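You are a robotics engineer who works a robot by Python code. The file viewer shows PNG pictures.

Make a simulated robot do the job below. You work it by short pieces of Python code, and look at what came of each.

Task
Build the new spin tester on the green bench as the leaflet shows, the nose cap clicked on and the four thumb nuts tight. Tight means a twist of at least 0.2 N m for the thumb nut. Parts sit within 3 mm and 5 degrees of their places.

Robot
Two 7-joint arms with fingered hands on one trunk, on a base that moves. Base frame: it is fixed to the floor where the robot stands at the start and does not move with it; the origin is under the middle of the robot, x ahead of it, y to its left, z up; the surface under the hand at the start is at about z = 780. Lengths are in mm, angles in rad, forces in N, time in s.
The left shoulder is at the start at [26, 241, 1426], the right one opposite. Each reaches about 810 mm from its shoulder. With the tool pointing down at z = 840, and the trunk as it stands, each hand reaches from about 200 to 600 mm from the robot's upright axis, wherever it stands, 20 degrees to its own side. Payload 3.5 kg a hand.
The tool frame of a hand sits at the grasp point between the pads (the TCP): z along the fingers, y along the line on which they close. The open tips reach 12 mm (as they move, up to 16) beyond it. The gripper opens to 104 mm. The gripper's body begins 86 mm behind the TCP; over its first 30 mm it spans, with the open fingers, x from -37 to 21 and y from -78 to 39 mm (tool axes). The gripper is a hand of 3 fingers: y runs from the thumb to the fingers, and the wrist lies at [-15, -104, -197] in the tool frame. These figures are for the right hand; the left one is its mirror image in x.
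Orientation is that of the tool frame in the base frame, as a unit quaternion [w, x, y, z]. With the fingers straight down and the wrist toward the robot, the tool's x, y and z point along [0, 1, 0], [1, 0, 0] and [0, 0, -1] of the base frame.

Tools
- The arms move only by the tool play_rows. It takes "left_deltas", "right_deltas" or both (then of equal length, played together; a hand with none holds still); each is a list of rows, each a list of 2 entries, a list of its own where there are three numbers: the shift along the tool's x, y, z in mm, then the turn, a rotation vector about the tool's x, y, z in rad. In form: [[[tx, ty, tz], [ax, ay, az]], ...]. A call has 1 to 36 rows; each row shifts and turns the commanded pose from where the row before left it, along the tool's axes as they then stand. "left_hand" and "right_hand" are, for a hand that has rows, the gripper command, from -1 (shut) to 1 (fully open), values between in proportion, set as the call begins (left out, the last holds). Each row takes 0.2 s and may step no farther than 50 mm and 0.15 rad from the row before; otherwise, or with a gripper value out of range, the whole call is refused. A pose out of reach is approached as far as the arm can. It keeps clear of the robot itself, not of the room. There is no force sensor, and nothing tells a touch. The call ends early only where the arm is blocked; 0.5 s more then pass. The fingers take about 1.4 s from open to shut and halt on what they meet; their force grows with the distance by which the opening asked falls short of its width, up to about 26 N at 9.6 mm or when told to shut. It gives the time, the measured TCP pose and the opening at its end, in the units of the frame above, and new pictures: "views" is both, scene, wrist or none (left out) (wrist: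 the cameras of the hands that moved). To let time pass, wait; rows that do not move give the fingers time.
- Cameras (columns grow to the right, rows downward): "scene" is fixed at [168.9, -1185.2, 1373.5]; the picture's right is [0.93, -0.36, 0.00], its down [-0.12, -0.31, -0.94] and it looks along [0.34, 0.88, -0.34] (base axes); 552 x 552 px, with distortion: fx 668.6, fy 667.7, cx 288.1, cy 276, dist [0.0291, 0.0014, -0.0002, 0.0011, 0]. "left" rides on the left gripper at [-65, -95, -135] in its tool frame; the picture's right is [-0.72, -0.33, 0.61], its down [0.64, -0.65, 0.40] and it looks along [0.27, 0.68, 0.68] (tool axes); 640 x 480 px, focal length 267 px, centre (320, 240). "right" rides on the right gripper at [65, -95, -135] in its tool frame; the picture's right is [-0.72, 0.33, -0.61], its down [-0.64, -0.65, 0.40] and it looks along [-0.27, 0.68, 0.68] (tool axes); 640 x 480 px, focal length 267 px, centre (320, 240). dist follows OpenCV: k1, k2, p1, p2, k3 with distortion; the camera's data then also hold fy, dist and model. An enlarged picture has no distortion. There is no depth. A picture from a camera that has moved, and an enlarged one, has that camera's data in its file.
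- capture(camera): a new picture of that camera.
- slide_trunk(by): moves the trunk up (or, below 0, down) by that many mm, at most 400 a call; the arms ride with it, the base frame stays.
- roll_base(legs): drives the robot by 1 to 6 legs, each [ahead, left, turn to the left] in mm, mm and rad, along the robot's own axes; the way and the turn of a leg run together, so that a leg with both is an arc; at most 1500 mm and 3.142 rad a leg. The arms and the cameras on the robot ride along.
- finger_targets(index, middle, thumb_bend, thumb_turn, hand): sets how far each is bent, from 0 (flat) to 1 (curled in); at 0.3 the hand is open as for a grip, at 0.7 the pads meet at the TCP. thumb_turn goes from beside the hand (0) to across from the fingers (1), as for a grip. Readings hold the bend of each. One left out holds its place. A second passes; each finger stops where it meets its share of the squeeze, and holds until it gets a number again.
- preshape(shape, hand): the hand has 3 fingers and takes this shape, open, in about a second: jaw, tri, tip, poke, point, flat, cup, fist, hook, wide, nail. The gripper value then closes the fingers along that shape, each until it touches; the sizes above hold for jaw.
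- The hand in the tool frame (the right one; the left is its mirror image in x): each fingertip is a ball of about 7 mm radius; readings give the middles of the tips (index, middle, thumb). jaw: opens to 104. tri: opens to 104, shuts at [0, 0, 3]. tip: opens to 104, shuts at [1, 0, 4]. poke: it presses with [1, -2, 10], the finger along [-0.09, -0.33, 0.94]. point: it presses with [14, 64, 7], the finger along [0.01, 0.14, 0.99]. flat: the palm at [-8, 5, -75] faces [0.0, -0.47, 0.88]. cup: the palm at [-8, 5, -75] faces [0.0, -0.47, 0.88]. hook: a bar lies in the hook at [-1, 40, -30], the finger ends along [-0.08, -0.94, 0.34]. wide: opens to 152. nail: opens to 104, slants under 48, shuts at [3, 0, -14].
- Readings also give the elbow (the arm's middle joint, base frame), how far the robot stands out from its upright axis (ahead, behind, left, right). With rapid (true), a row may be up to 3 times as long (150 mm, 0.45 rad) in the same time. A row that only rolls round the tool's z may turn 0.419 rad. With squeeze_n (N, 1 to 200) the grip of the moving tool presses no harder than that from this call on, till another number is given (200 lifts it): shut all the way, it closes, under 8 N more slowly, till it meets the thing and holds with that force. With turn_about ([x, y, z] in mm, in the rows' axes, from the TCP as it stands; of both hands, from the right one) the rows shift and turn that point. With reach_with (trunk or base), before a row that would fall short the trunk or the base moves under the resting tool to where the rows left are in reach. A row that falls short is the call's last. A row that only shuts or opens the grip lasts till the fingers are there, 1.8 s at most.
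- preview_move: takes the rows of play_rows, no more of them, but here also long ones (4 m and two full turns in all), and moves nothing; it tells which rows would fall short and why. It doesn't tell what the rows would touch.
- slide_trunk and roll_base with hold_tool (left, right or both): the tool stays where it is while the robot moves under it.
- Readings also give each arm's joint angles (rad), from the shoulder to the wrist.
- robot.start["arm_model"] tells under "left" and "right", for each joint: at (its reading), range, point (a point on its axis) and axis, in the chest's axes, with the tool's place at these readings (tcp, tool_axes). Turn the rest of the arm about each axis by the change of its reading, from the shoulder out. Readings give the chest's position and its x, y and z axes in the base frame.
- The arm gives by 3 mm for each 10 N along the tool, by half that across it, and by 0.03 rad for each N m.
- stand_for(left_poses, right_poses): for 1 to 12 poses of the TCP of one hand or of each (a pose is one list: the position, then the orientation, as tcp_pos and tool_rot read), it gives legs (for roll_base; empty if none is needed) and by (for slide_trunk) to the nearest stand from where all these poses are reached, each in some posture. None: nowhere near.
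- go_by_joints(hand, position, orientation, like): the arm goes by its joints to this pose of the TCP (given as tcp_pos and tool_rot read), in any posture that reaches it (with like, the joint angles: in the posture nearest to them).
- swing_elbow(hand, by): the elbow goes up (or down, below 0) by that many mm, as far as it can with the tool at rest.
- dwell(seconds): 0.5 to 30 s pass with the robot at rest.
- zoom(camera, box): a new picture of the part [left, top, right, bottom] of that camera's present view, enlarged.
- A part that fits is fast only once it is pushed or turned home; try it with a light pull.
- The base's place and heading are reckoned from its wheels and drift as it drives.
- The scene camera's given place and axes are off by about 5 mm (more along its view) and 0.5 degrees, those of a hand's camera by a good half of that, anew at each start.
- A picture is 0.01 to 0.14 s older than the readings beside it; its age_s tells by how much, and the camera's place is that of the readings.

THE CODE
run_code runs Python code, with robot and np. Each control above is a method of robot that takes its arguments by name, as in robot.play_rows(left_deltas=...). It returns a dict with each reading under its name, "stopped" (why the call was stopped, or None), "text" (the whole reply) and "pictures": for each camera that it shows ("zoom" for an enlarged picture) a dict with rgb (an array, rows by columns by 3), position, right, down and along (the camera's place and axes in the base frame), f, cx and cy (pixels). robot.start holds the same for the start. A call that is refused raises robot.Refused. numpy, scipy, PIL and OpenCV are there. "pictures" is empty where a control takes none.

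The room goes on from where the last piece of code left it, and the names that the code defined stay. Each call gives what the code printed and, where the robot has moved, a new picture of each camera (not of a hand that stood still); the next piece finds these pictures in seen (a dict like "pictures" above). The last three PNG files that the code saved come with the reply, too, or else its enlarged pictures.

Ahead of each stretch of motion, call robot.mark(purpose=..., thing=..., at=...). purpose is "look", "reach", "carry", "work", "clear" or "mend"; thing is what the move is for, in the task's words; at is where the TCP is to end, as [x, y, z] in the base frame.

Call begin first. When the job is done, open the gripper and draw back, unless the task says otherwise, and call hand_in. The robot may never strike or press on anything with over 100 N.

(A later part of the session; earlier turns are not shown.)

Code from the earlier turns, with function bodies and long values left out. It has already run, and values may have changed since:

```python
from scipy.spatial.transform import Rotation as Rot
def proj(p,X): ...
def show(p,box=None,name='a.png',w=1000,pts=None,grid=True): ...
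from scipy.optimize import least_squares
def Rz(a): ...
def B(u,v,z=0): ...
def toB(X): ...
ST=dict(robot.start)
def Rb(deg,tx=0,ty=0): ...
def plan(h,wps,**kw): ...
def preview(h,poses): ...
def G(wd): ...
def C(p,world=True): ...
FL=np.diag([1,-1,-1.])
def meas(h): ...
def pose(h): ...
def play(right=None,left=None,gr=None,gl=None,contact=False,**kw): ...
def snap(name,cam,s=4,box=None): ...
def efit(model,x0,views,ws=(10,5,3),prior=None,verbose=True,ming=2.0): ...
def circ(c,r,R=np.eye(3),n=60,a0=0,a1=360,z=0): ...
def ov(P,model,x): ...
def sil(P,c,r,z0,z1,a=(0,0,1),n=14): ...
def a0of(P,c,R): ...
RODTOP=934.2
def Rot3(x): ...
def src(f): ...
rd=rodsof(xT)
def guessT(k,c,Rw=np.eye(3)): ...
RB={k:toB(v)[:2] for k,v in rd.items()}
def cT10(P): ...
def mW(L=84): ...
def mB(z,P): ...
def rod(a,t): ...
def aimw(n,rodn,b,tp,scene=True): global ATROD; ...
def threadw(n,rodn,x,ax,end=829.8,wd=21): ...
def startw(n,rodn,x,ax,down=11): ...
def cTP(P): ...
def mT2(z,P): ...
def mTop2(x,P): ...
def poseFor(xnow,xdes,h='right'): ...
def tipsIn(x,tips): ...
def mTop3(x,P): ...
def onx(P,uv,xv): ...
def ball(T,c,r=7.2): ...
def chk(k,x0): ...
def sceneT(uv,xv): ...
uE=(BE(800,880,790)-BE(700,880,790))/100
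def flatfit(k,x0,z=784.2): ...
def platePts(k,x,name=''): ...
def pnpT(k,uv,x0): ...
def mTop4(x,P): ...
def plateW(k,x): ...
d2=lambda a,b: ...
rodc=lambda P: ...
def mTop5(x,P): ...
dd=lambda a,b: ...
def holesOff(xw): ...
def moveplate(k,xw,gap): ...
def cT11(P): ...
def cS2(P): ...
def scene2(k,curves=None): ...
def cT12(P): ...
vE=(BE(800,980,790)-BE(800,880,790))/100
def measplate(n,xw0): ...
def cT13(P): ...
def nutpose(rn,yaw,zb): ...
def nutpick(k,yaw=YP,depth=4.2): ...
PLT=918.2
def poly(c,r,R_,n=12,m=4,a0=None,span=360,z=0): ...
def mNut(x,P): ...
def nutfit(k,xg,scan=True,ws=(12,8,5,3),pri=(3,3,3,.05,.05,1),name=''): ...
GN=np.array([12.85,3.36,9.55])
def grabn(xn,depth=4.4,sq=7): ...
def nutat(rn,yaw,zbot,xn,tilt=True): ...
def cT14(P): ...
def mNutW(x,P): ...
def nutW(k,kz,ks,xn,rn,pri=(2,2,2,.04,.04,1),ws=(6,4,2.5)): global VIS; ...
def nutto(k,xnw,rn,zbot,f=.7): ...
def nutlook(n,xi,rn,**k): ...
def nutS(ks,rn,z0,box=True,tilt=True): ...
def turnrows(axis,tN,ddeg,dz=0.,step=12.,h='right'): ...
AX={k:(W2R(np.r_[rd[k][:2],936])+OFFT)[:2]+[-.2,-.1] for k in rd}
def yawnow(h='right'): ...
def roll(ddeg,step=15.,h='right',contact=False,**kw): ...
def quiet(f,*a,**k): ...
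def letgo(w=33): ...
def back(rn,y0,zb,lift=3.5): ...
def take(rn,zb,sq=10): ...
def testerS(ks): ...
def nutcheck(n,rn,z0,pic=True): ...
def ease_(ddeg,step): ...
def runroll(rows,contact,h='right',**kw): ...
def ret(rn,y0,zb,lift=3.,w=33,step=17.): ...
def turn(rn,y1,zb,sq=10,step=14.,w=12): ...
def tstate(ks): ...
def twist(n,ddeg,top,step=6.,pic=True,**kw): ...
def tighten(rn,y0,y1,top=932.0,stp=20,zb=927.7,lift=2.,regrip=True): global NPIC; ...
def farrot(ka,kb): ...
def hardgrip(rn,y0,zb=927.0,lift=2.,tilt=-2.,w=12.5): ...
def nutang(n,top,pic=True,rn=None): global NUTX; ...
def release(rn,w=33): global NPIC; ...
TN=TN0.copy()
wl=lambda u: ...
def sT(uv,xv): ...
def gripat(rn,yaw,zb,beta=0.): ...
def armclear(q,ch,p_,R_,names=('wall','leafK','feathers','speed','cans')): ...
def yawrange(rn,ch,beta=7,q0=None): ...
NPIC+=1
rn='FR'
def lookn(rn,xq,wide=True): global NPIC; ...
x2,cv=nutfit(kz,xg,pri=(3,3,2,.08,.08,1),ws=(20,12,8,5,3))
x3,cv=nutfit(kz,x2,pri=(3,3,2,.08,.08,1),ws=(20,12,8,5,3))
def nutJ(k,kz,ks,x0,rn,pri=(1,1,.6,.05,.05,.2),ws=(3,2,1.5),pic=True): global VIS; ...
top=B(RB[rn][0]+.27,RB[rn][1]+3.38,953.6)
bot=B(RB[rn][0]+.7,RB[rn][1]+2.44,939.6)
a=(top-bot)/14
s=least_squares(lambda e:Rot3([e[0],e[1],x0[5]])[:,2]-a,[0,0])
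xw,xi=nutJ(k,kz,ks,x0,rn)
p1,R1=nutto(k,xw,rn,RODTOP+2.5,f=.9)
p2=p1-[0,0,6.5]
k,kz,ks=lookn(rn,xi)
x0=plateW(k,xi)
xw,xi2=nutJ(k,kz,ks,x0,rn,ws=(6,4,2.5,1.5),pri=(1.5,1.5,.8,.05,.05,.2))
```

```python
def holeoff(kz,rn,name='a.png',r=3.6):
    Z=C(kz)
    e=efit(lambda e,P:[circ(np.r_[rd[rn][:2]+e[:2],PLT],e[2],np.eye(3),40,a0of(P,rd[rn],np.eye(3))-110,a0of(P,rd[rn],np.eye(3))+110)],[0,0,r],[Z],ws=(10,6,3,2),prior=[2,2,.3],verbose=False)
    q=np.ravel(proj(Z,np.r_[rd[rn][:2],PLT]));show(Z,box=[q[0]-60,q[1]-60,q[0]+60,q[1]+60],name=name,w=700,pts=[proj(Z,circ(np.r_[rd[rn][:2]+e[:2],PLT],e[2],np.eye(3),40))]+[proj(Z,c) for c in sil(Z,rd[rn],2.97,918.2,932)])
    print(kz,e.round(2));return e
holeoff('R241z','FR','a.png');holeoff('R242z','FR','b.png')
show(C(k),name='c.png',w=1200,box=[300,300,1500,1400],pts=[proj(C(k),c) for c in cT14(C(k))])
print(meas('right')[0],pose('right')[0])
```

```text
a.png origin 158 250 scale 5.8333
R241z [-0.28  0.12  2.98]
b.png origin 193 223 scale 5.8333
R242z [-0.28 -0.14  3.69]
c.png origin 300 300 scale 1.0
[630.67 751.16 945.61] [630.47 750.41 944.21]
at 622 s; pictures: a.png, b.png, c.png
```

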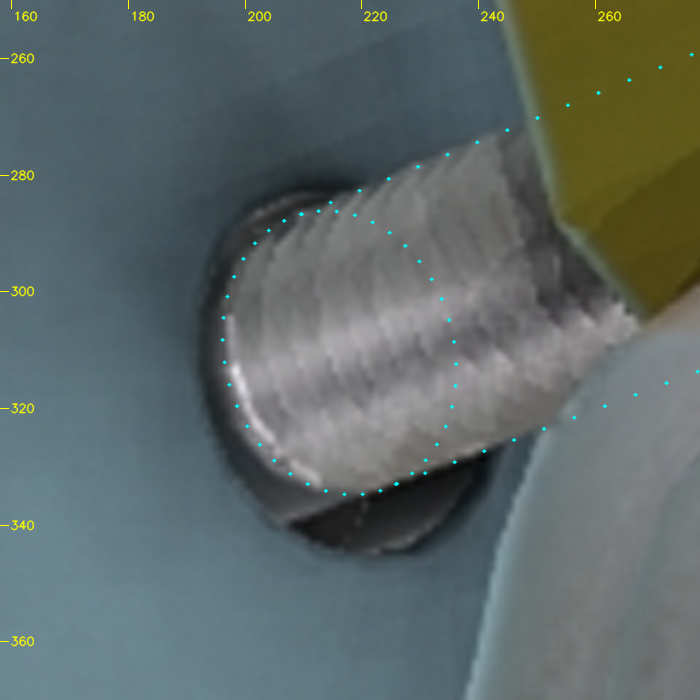

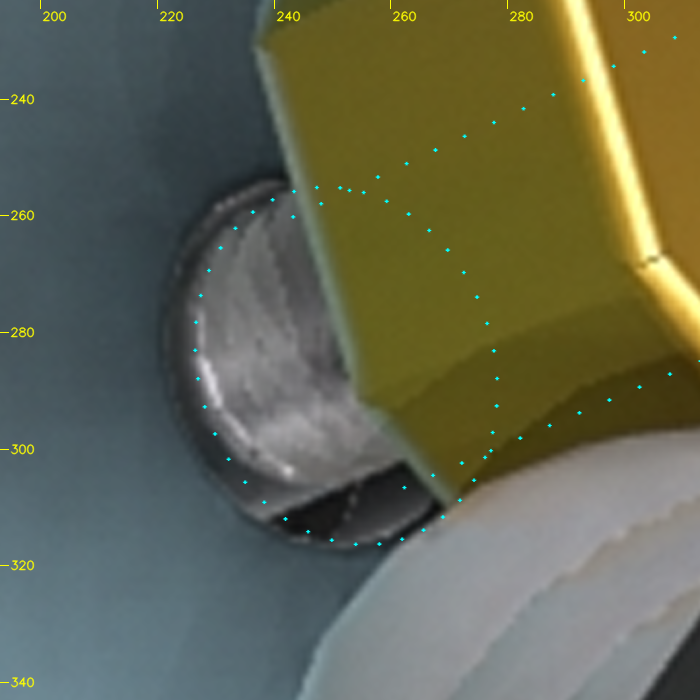

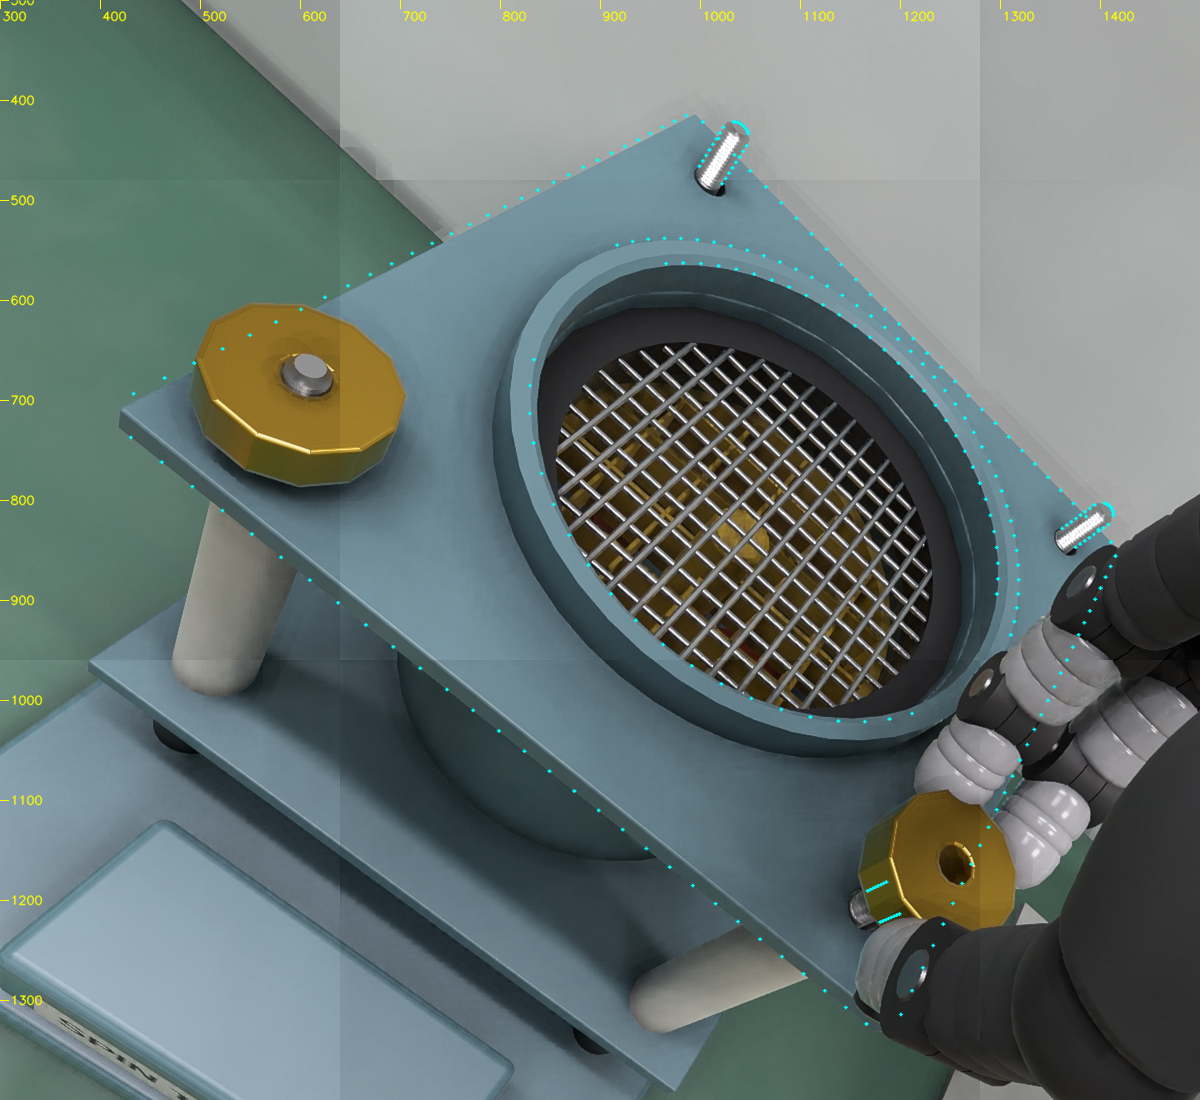

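```python
p,R=pose('right');tN=np.array([1.4,1.6,0]);c=p+R@tN;d=.95*uE-.75*vE
ps=[]
for f,dz,dy in ((.7,0,-2),(1,.3,-6),(1,1.2,-11),(1,2,-14)):
    Rn=Rz(np.radians(dy))@R;ps.append((c+d*f-[0,0,dz]-Rn@tN,Rn))
play(right=ps,contact=True)
k,kz,ks=lookn(rn,xi)
e=nutS(ks,rn,943,box=True);show(C(kz),name='a.png',w=900);print(ST['right_fingertips'])
```

```text
right meas-cmd [ 0.5 -0.7  0.3] [0.16 0.08 0.33]
right t 622.8 tcp [631.17 750.21 942.21] benchW [779.4 617.  942.2] yaw/tilt [-14.29   0.24  -0.22] w 21.4 q [0.321, 0.798, -0.185, 1.677, 0.351, -1.344, 0.866] elbowB [ 441.  473. 1104.] tips [[6.8, 18.2, 3.3], [-11.0, 15.4, 3.9], [-0.5, -17.7, 1.9]]
R243 nz [-1.19  1.88  0.08] [ 0.05 -0.12 -0.05] inl 123 / 145
S243 FR side 0.08 top 943.57 bottom above plate 11.37 roll 1.7
c.png origin 195 296 scale 6.4286
a.png origin 0 0 scale 1.4062
[[6.8, 18.2, 3.3], [-11.0, 15.4, 3.9], [-0.5, -17.7, 1.9]]
at 623 s; pictures: scene, right, c.png, a.png
```

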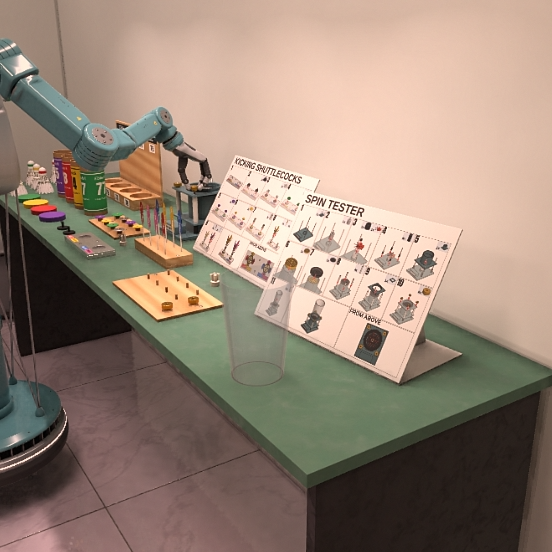

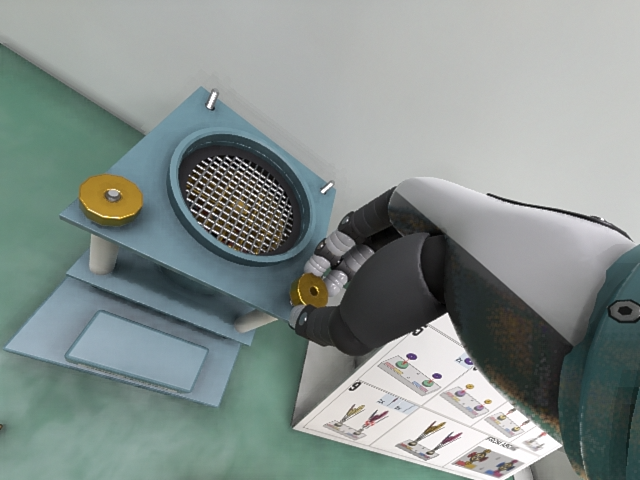

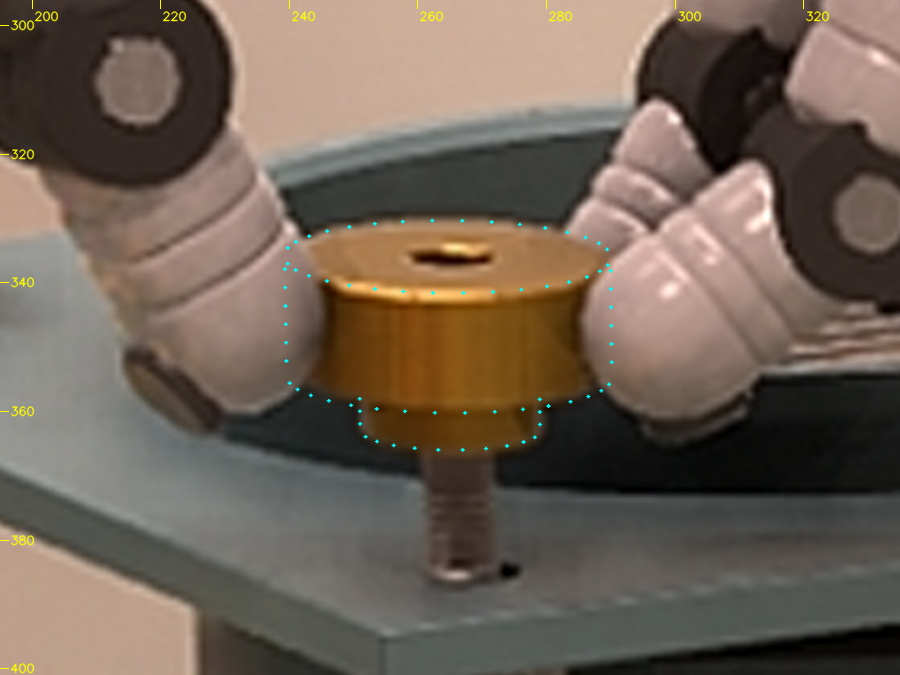

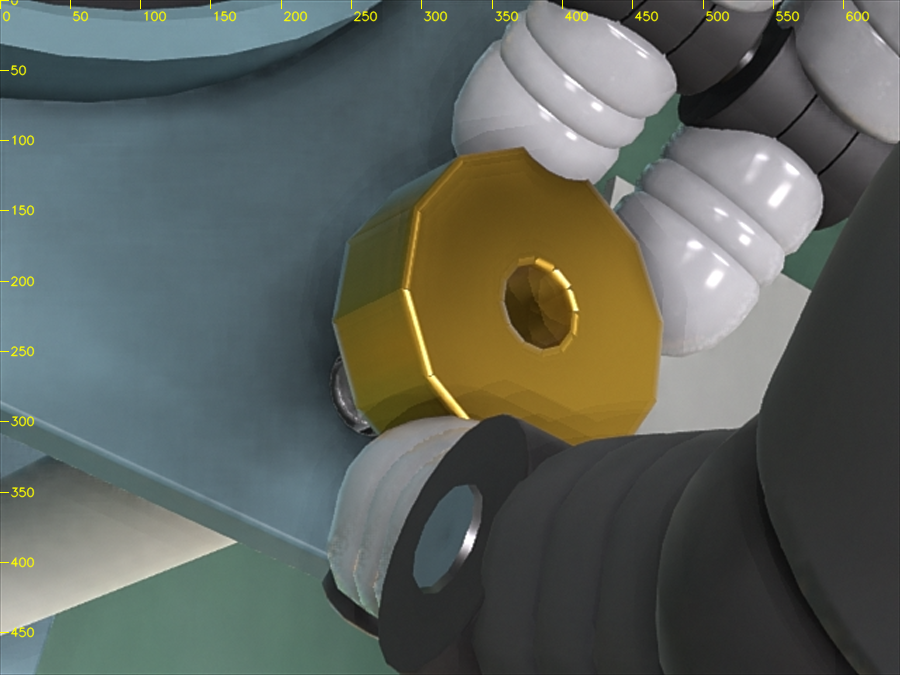

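```python
p,R=pose('right');pm,Rm=meas('right');tN=np.array([1.5,1.3,0]);c=p+R@tN;print(c.round(2),AX['FR'],(pm+Rm@tN).round(2))
robot.mark(purpose='work',thing='thumb nut',at=[float(v) for v in p-[0,0,8.5]])
ps=[]
for dz,dy in ((1.5,-2),(4,-6),(6.3,-11),(7.6,-18),(8.1,-26),(8.4,-34),(8.6,-42),(8.7,-50),(8.75,-57),(8.8,-62),(8.8,-64)):
    Rn=Rz(np.radians(dy))@R;ps.append((c-[0,0,dz]-Rn@tN,Rn))
preview('right',ps);play(right=ps,contact=True)
e=nutcheck(NPIC,rn,936.2);NPIC+=1;print(ST['right_fingertips'])
```

```text
[632.51 751.67 942.2 ] [631.78 752.25] [632.99 750.98 942.55]
every row is in reach
right meas-cmd [-1.   0.3  1.5] [ 0.04 -0.16  0.32]
right t 625.2 tcp [630.61 752.24 933.41] benchW [779.3 619.1 933.4] yaw/tilt [-78.29   0.24  -0.22] w 20.8 q [0.658, 0.438, -0.215, 1.271, -0.168, -1.911, 1.634] elbowB [ 490.  595. 1094.] tips [[6.0, 17.1, 3.6], [-10.7, 15.0, 2.7], [0.1, -16.4, 2.9]]
S244 FR side -0.33 top 936.38 bottom above plate 4.18 roll -3.3
c.png origin 194 310 scale 6.4286
  tester shift 0.26
a.png origin 0 0 scale 1.25
[[6.0, 17.1, 3.6], [-10.7, 15.0, 2.7], [0.1, -16.4, 2.9]]
at 625 s; pictures: scene, right, c.png, a.png
```

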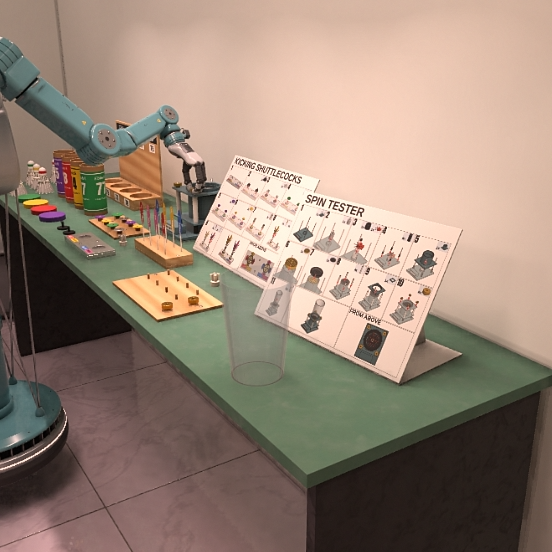

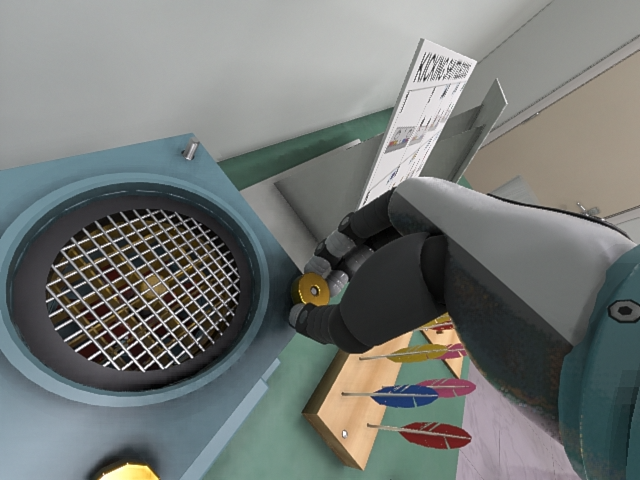

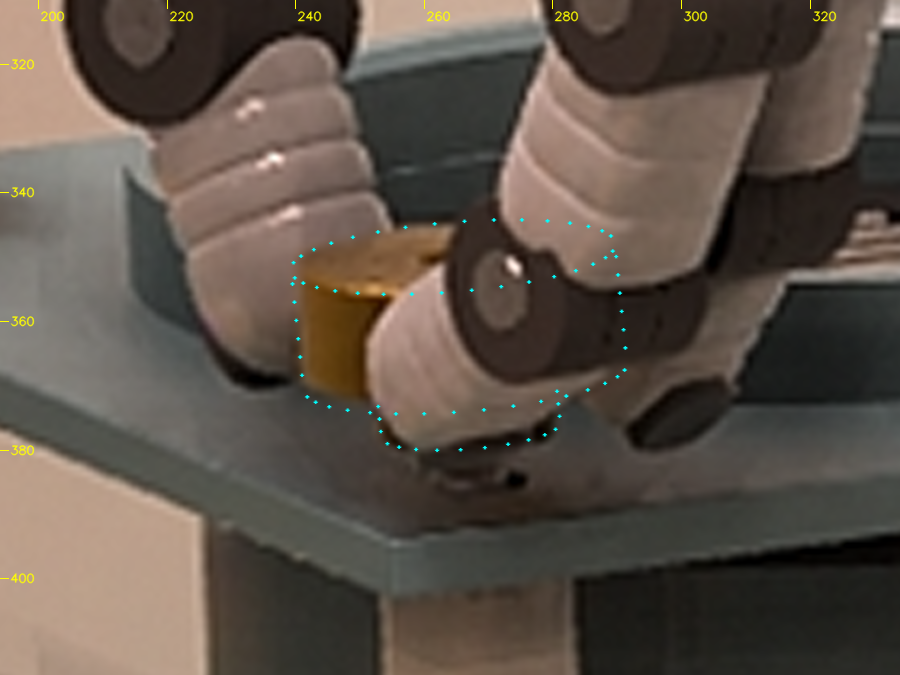

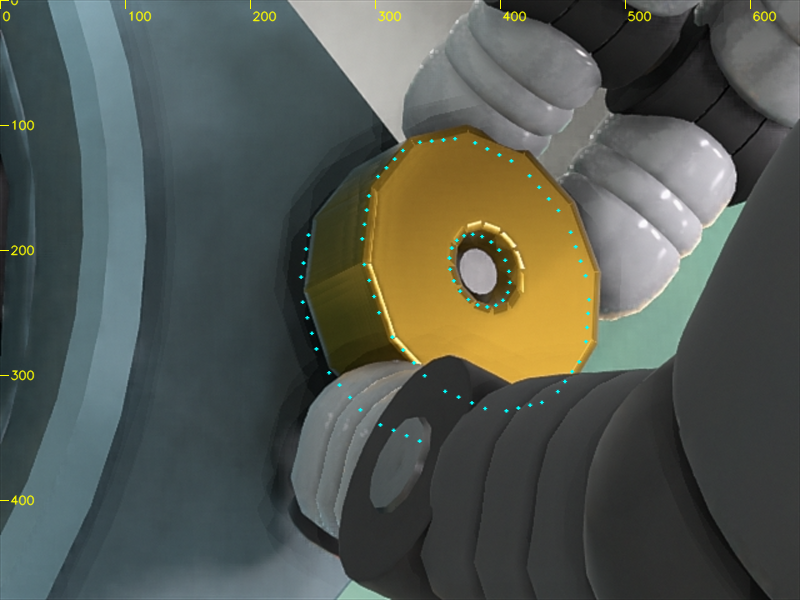

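```python
AX['FR']=np.array([631.9,752.0])
def stroke(rn,y0,y1,top,chk=True):
    zb=max(top-3.9,930.2)
    if ret(rn,y0,zb) is None:return None
    if turn(rn,y1,zb) is None:return None
    return True
ret(rn,100,932.3)
e=nutS(snap('Sx','scene',6,box=[150,130,242,222]) and 'Sx',rn,936.1,box=False)
turn(rn,-80,932.0)
a=nutang(NPIC,935.7);NPIC+=1
```

```text
ret yaw 100 e [-0.9  0.5  0.8] w 32.9 t 629.2 q [0.99, 0.75, -0.49, 0.53, 1.47, -1.59, -1.81]
Sx FR side 0.18 top 936.2 bottom above plate 4.0 roll -0.1
 turn yaw -80 e [ 1.1  1.2 -0.2] er [ 0.14  0.12 -0.25] w 16.8 t 633.8 tips [[6.6, 14.3, 4.1], [-10.3, 16.1, 3.9], [-0.2, -16.3, 3.2]]
  nut in tool [-2.8  1.3  0.7] angle in hand 16.6 on bench 26.4 hand lag -0.25 give in tool [ 1.5 -0.7  0.2]
a.png origin 0 0 scale 1.25
at 634 s; pictures: scene, right, a.png
```

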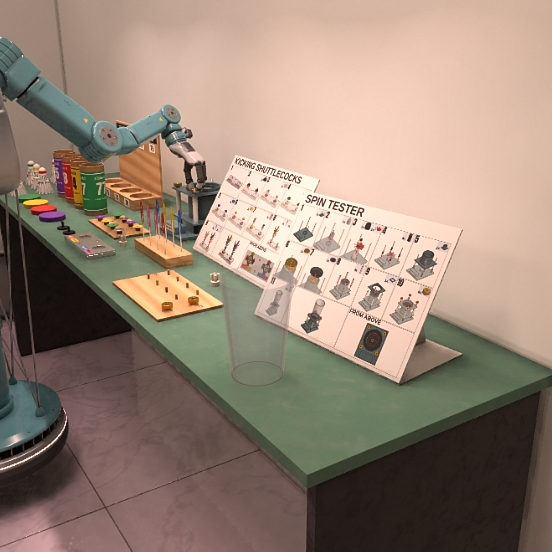

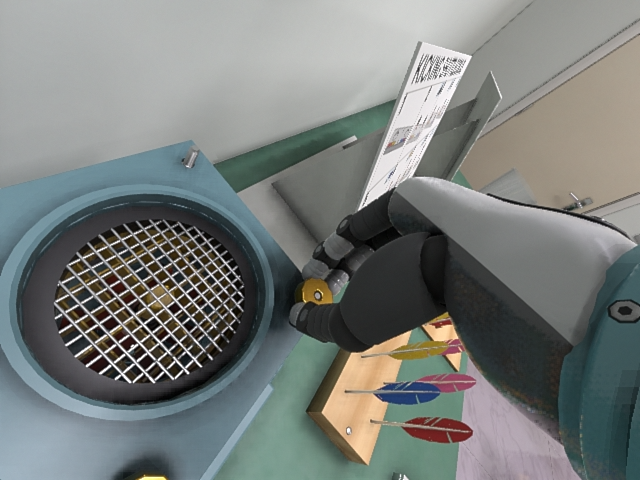

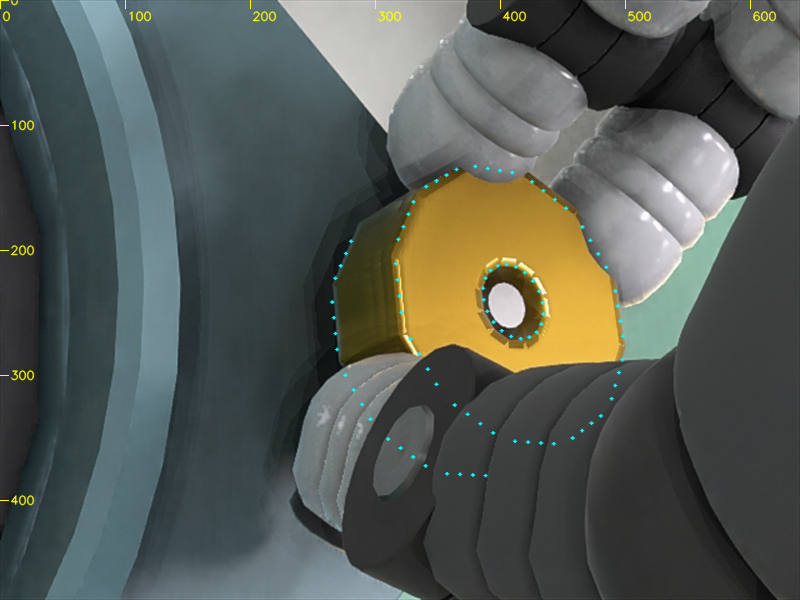

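```python
top=935.7
for i in range(3):
    if not stroke(rn,100,-80,top-.25):break
    top-=.5
a=nutang(NPIC,top);NPIC+=1
```

```text
ret yaw 100 e [ 0.4  1.  -0.5] w 32.0 t 638.0 q [1.02, 0.74, -0.53, 0.48, 1.49, -1.59, -1.83]
 turn yaw -80 e [-0.5 -1.6  0.6] er [ 0.05 -0.17 -0.27] w 18.2 t 642.4 tips [[7.1, 14.9, 4.1], [-10.7, 16.0, 3.9], [1.5, -16.3, 2.6]]
 ret yaw 100 e [-0.6 -0.  -0.6] w 32.5 t 646.5 q [1.0, 0.76, -0.54, 0.51, 1.52, -1.58, -1.82]
 turn yaw -80 e [ 0.6 -0.7 -0.2] er [ 0.01  0.07 -0.09] w 17.4 t 651.1 tips [[6.2, 13.5, 4.1], [-10.8, 15.4, 3.7], [0.3, -17.2, 3.1]]
 ret yaw 100 e [ 0.8  0.8 -0.1] w 31.9 t 654.9 q [1.01, 0.76, -0.56, 0.49, 1.53, -1.57, -1.83]
 turn yaw -80 e [ 0.1 -0.6 -0.6] er [-0.03  0.03  0.2 ] w 18.6 t 659.5 tips [[6.1, 14.5, 4.0], [-10.9, 17.8, 4.5], [1.5, -16.6, 3.0]]
  nut in tool [-2.3 -0.6 -1. ] angle in hand 27.4 on bench 7.6 hand lag 0.20 give in tool [-0.2  0.6  0.6]
a.png origin 0 0 scale 1.25
at 660 s; pictures: scene, a.png
```

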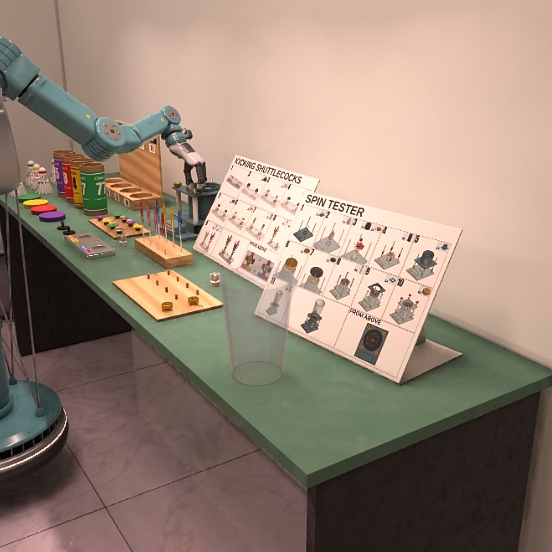

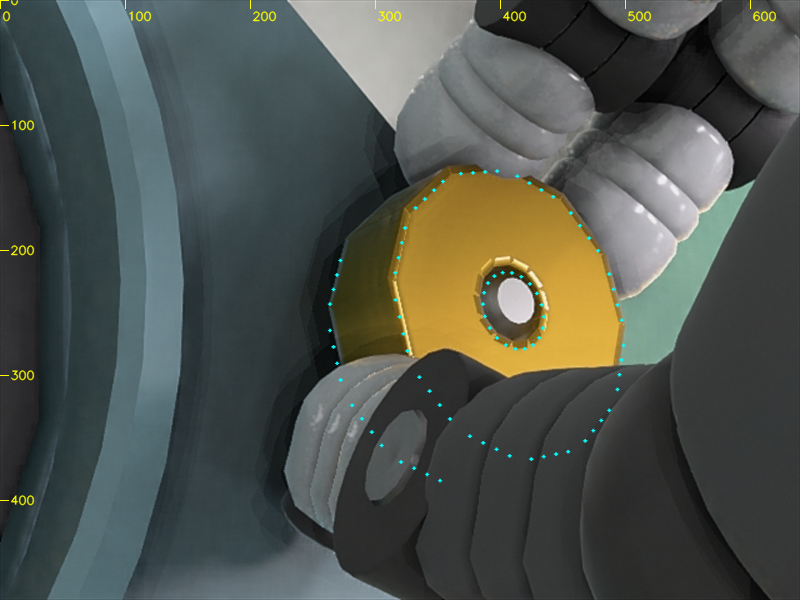

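```python
top=934.15
for i in range(3):
    if not stroke(rn,100,-80,top-.25):break
    top-=.5
a=nutang(NPIC,top);NPIC+=1
def tipup(kz,rn,pic=True):
    pass
snap('Sx','scene',6,box=[150,130,242,222]);e=nutS('Sx',rn,top);print(tstate('Sx'))
```

```text
ret yaw 100 e [-0.7 -0.8 -0.2] w 33.4 t 663.5 q [1.02, 0.76, -0.59, 0.49, 1.55, -1.57, -1.83]
 turn yaw -80 e [ 0.4  0.5 -0.4] er [-0.28 -0.11 -0.1 ] w 19.7 t 668.2 tips [[6.9, 14.7, 3.1], [-11.2, 17.7, 4.3], [-0.9, -16.6, 1.6]]
 ret yaw 100 e [0.1 0.8 0.2] w 33.5 t 672.3 q [1.01, 0.76, -0.61, 0.51, 1.57, -1.56, -1.81]
 turn yaw -80 e [ 0.4 -0.7 -0.1] er [ 0.12 -0.02 -0.1 ] w 18.5 t 676.9 tips [[6.0, 16.1, 4.6], [-10.9, 15.8, 3.8], [0.4, -16.0, 2.7]]
 ret yaw 100 e [-0.2  1.  -0.3] w 32.4 t 681.0 q [1.03, 0.77, -0.65, 0.48, 1.6, -1.56, -1.83]
 turn yaw -80 e [ 0.3 -2.  -0.3] er [-0.2  -0.04 -0.11] w 16.5 t 685.7 tips [[6.3, 14.5, 4.5], [-11.0, 15.0, 5.7], [0.1, -17.2, 3.5]]
  nut in tool [-2.1 -0.3  1.6] angle in hand 7.1 on bench 17.0 hand lag -0.11 give in tool [-0.5  2.   0.3]
a.png origin 0 0 scale 1.25
Sx FR side 0.16 top 932.46 bottom above plate 0.26 roll -0.3
c.png origin 196 317 scale 6.4286
[0.22, 0.36]
at 686 s; pictures: scene, a.png, c.png
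```

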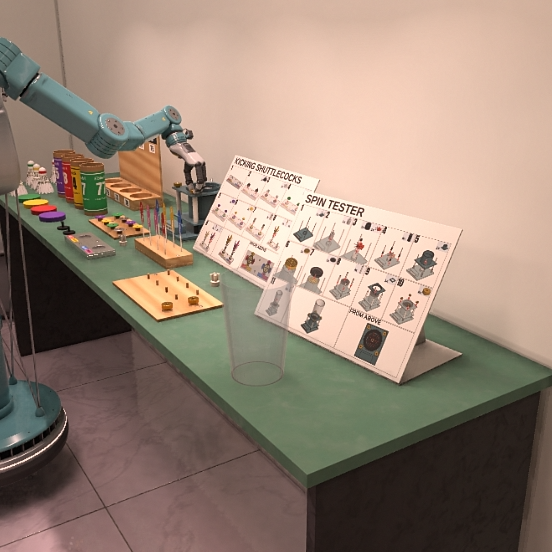

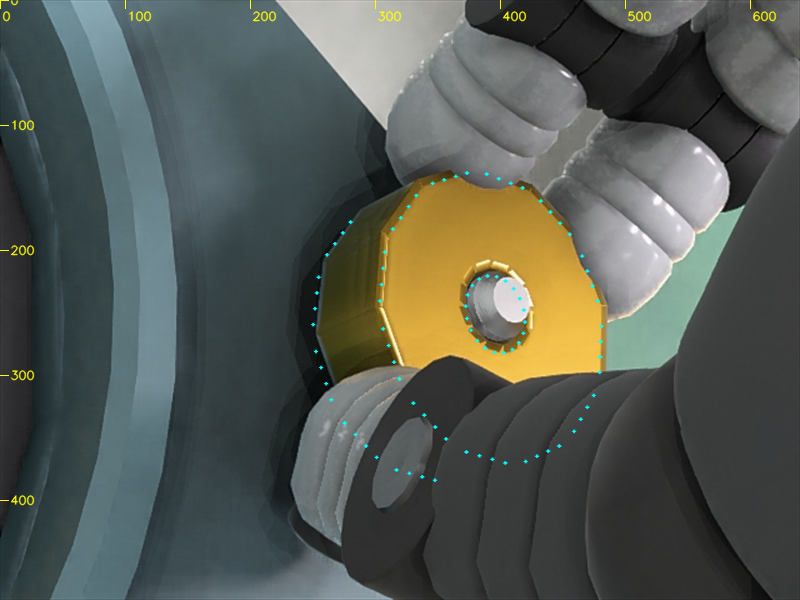

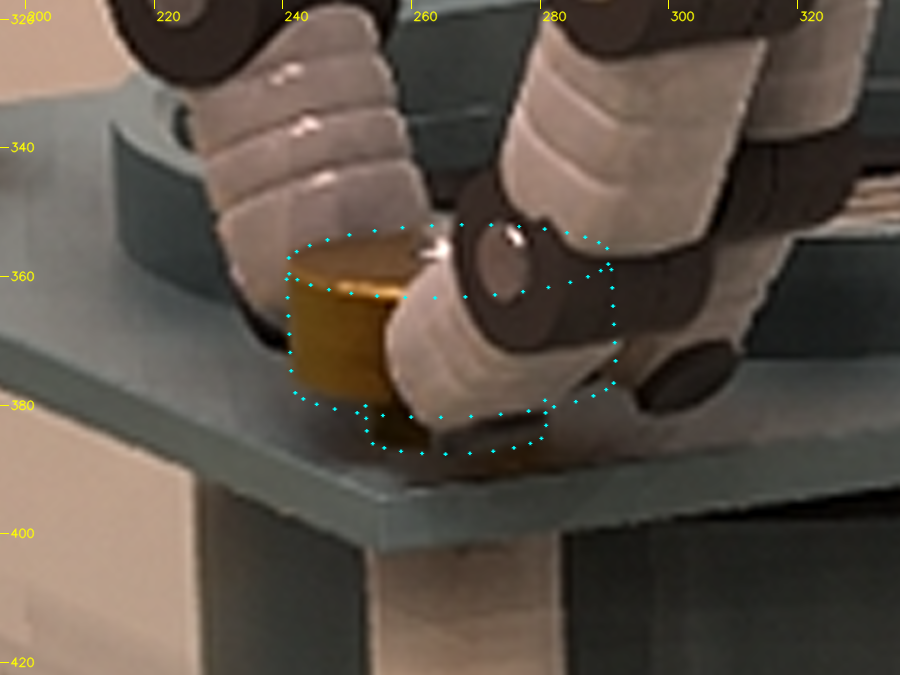

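```python
ret(rn,100,930.2)
turn(rn,10,930.2)
a=nutang(NPIC,932.2);NPIC+=1;print(nutang(NPIC,932.2,False));NPIC+=1
show(C('R%dz'%(NPIC-1)),name='b.png',w=800)
```

```text
ret yaw 100 e [ 0.2 -0.6  0.2] w 32.8 t 689.8 q [1.02, 0.77, -0.66, 0.5, 1.61, -1.55, -1.83]
 turn yaw 10 e [ 0.1 -0.4 -0.6] er [ 0.12 -0.23  0.1 ] w 20.9 t 692.8 tips [[5.8, 18.2, 4.4], [-10.8, 16.4, 5.1], [0.3, -16.9, 1.9]]
  nut in tool [-1.5  0.7  1.2] angle in hand 6.6 on bench 16.7 hand lag 0.10 give in tool [-0.4 -0.1  0.6]
a.png origin 0 0 scale 1.25
  nut in tool [-1.5  0.8  1.3] angle in hand 5.3 on bench 15.4 hand lag 0.10 give in tool [-0.4 -0.1  0.6]
15.44721269227912
b.png origin 0 0 scale 1.25
at 693 s; pictures: scene, right, a.png, b.png
```

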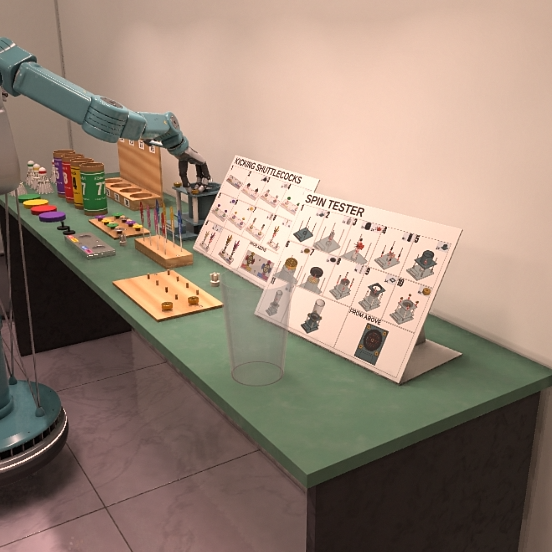

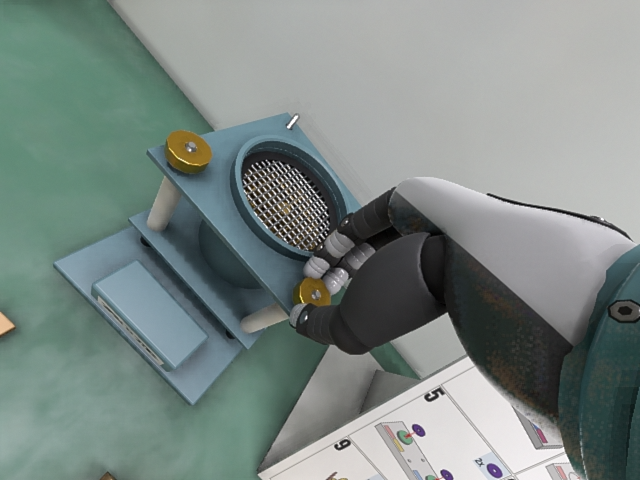

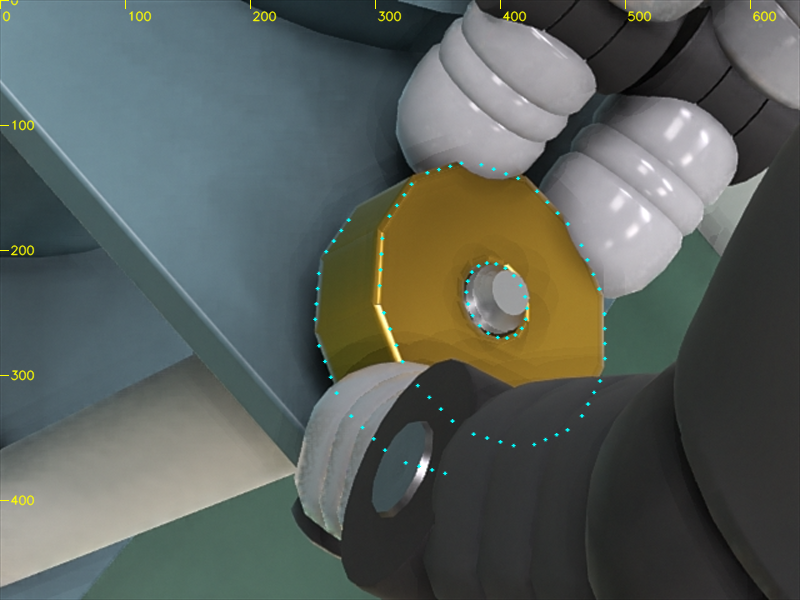

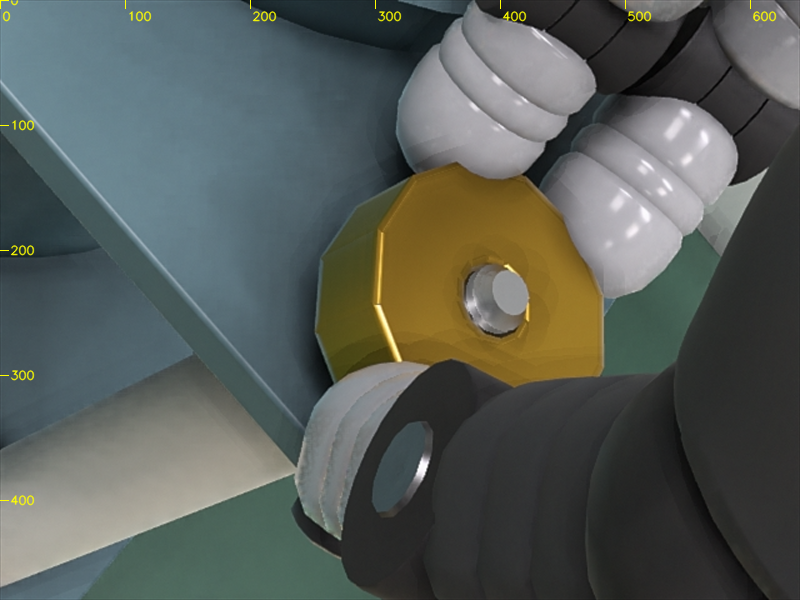

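```python
rows=[([0,0,0],[0,0,-np.radians(a_)]) for a_ in ease_(-80,14)]
o=runroll(rows,True);print(yawnow(),o,ST['right_width'],ST['right_fingertips'])
a=nutang(NPIC,932.1);NPIC+=1
```

```text
-69.99998842886592 (array([ 0.07, -0.65,  1.27]), array([-0.22,  0.1 , -0.04])) 19.7 [[6.2, 15.8, 3.5], [-10.9, 15.5, 3.8], [-0.3, -17.4, 2.9]]
  nut in tool [-2.6  2.   3.8] angle in hand 10.4 on bench 0.3 hand lag -0.04 give in tool [-0.3  0.6 -1.3]
a.png origin 0 0 scale 1.25
at 695 s; pictures: scene, right, a.png
```

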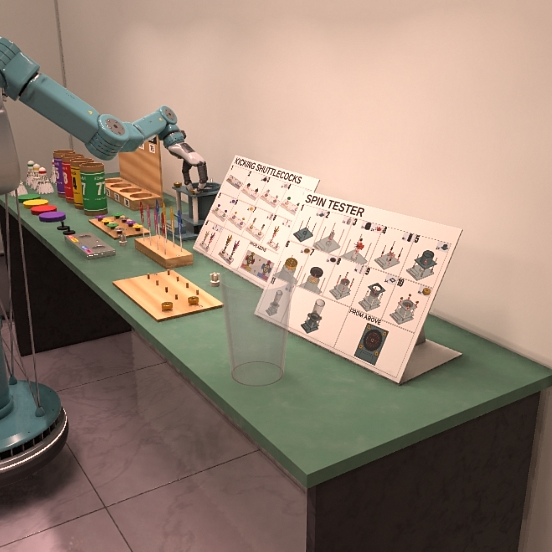

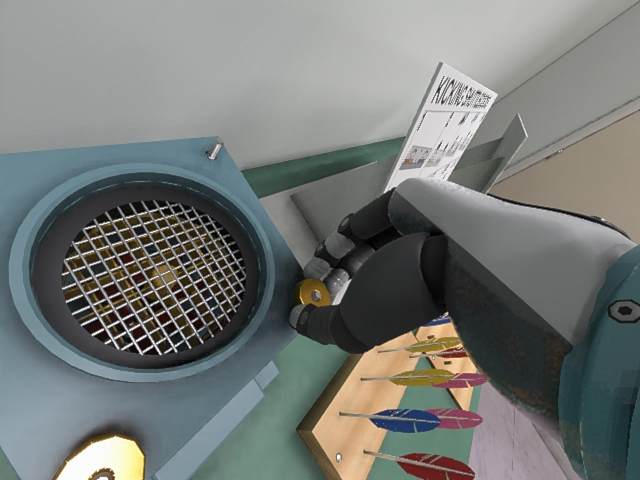

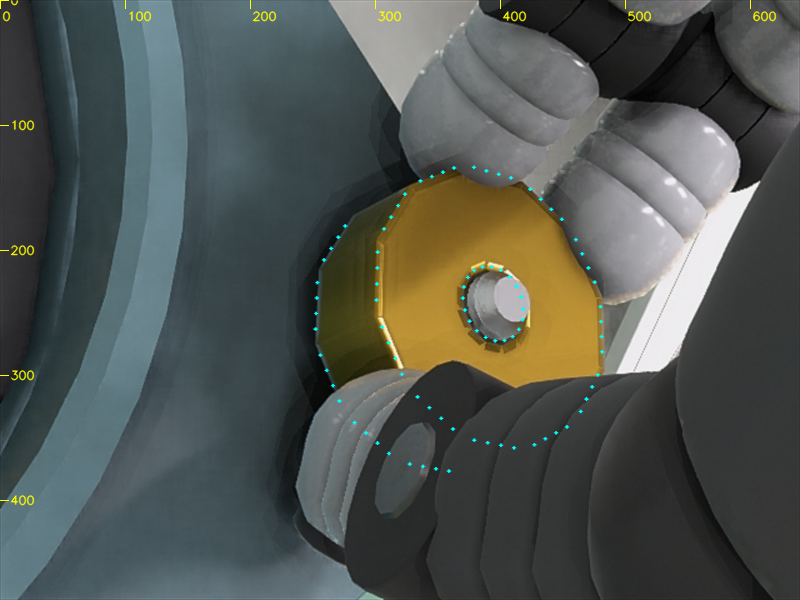

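```python
def regrip(rn,y0,zb,beta,w=33,lift=2.,away=0.):
    """open, swing back about the rod to yaw y0 and settle there"""
    p,R=pose('right');y=yawnow();c0=p+R@(TN+[0,0,3.3]);b0=np.degrees(Rot.from_matrix(Rb(y).T@R).as_rotvec()[0])
    ds=ease_(y0-y,8.2);ys=y+np.cumsum(ds);n=len(ys);ps=[(p,R)]
    for i,yy in enumerate(ys):
        f=(i+1)/n;pp,RR=gripat(rn,yy,c0[2]*(1-f)+zb*f+lift*min(1,4*f,4*(1-f)),b0*(1-f)+beta*f);ps.append((pp-uE*away*min(1,4*f,4*(1-f)),RR))
    return ps
TN=np.array([-0.5,0.8,0.])
ps=regrip(rn,-6,927.0,-2.);preview('right',ps)
play(right=ps,gr=G(33))
runroll([([0,0,0],[0,0,0])],True,right_hand=-1.,squeeze_n=200);print(ST['right_width'],ST['right_fingertips'])
a0=nutang(NPIC,932.05);NPIC+=1
```

```text
every row is in reach
right meas-cmd [ 0.9 -0.7 -0.2] [-0.27  0.1   0.06]
right t 698.5 tcp [631.58 751.84 930.1 ] benchW [780.1 618.5 930.1] yaw/tilt [-5.94 -1.89 -0.21] w 33.3 q [0.412, 1.059, -0.553, 1.674, 0.503, -1.079, 1.035] elbowB [ 456.  429. 1162.] tips [[6.0, 23.1, 3.6], [-10.7, 22.8, 4.2], [0.2, -23.8, 3.4]]
20.5 [[6.2, 15.4, 3.3], [-10.9, 15.2, 4.2], [1.3, -17.1, 2.1]]
  nut in tool [ 0.4  0.7 -1.4] angle in hand 4.8 on bench 28.7 hand lag -0.14 give in tool [-0.  -0.1  0.1]
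a.png origin 0 0 scale 1.25
at 700 s; pictures: scene, right, a.png
```

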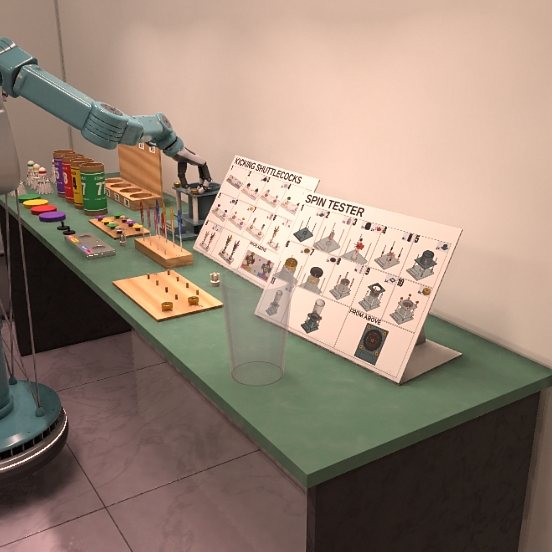

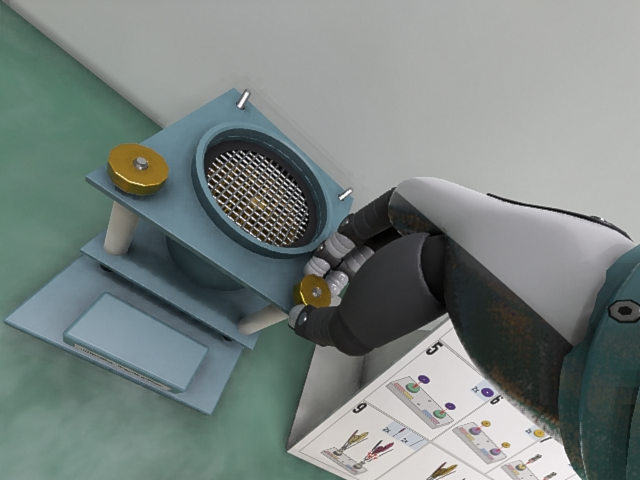

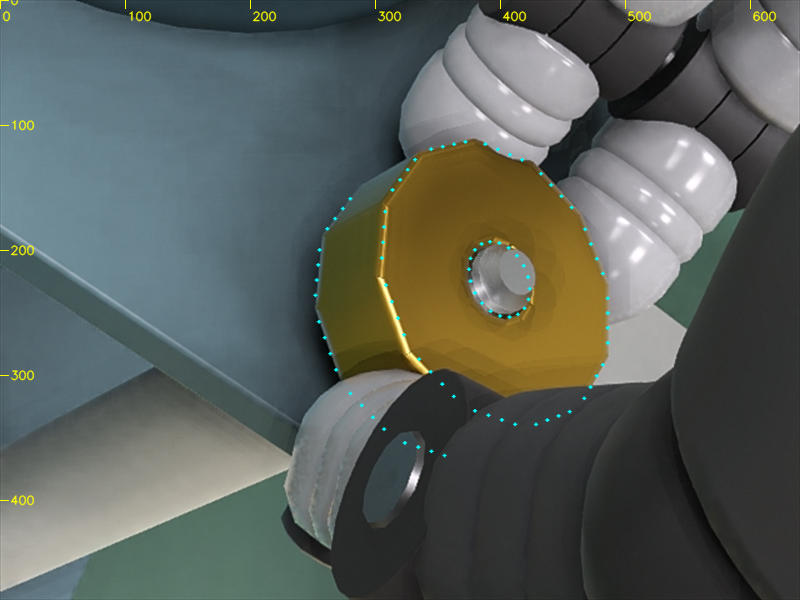

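```python
def totight(a_prev,y1,stp=20,top=932.05):
    global NPIC
    while yawnow()-y1>5:
        s=min(stp,yawnow()-y1);a=twist(NPIC,-s,top,step=9,pic=True);NPIC+=1
        d=(a_prev-a+5)%30-5;print('  nut turned %.1f of %.0f'%(d,s));a_prev=a
        if d<s-6:return a,s-d
    return a_prev,0
a1,over=totight(a0,-66)
```

```text
yaw -26.0 e [-0.7  2.   0.8] er [ 0.05 -0.25 -0.08] w 16.6 [[5.7, 15.3, 3.7], [-10.9, 15.2, 4.2], [-1.5, -15.6, 2.3]]
  nut in tool [-0.7  1.1 -1.4] angle in hand 14.9 on bench 18.9 hand lag -0.08 give in tool [ 1.8 -1.1 -0.8]
a.png origin 0 0 scale 1.25
  tester [0.46, 0.29]
  nut turned 9.8 of 20
at 701 s; pictures: scene, right, a.png
```

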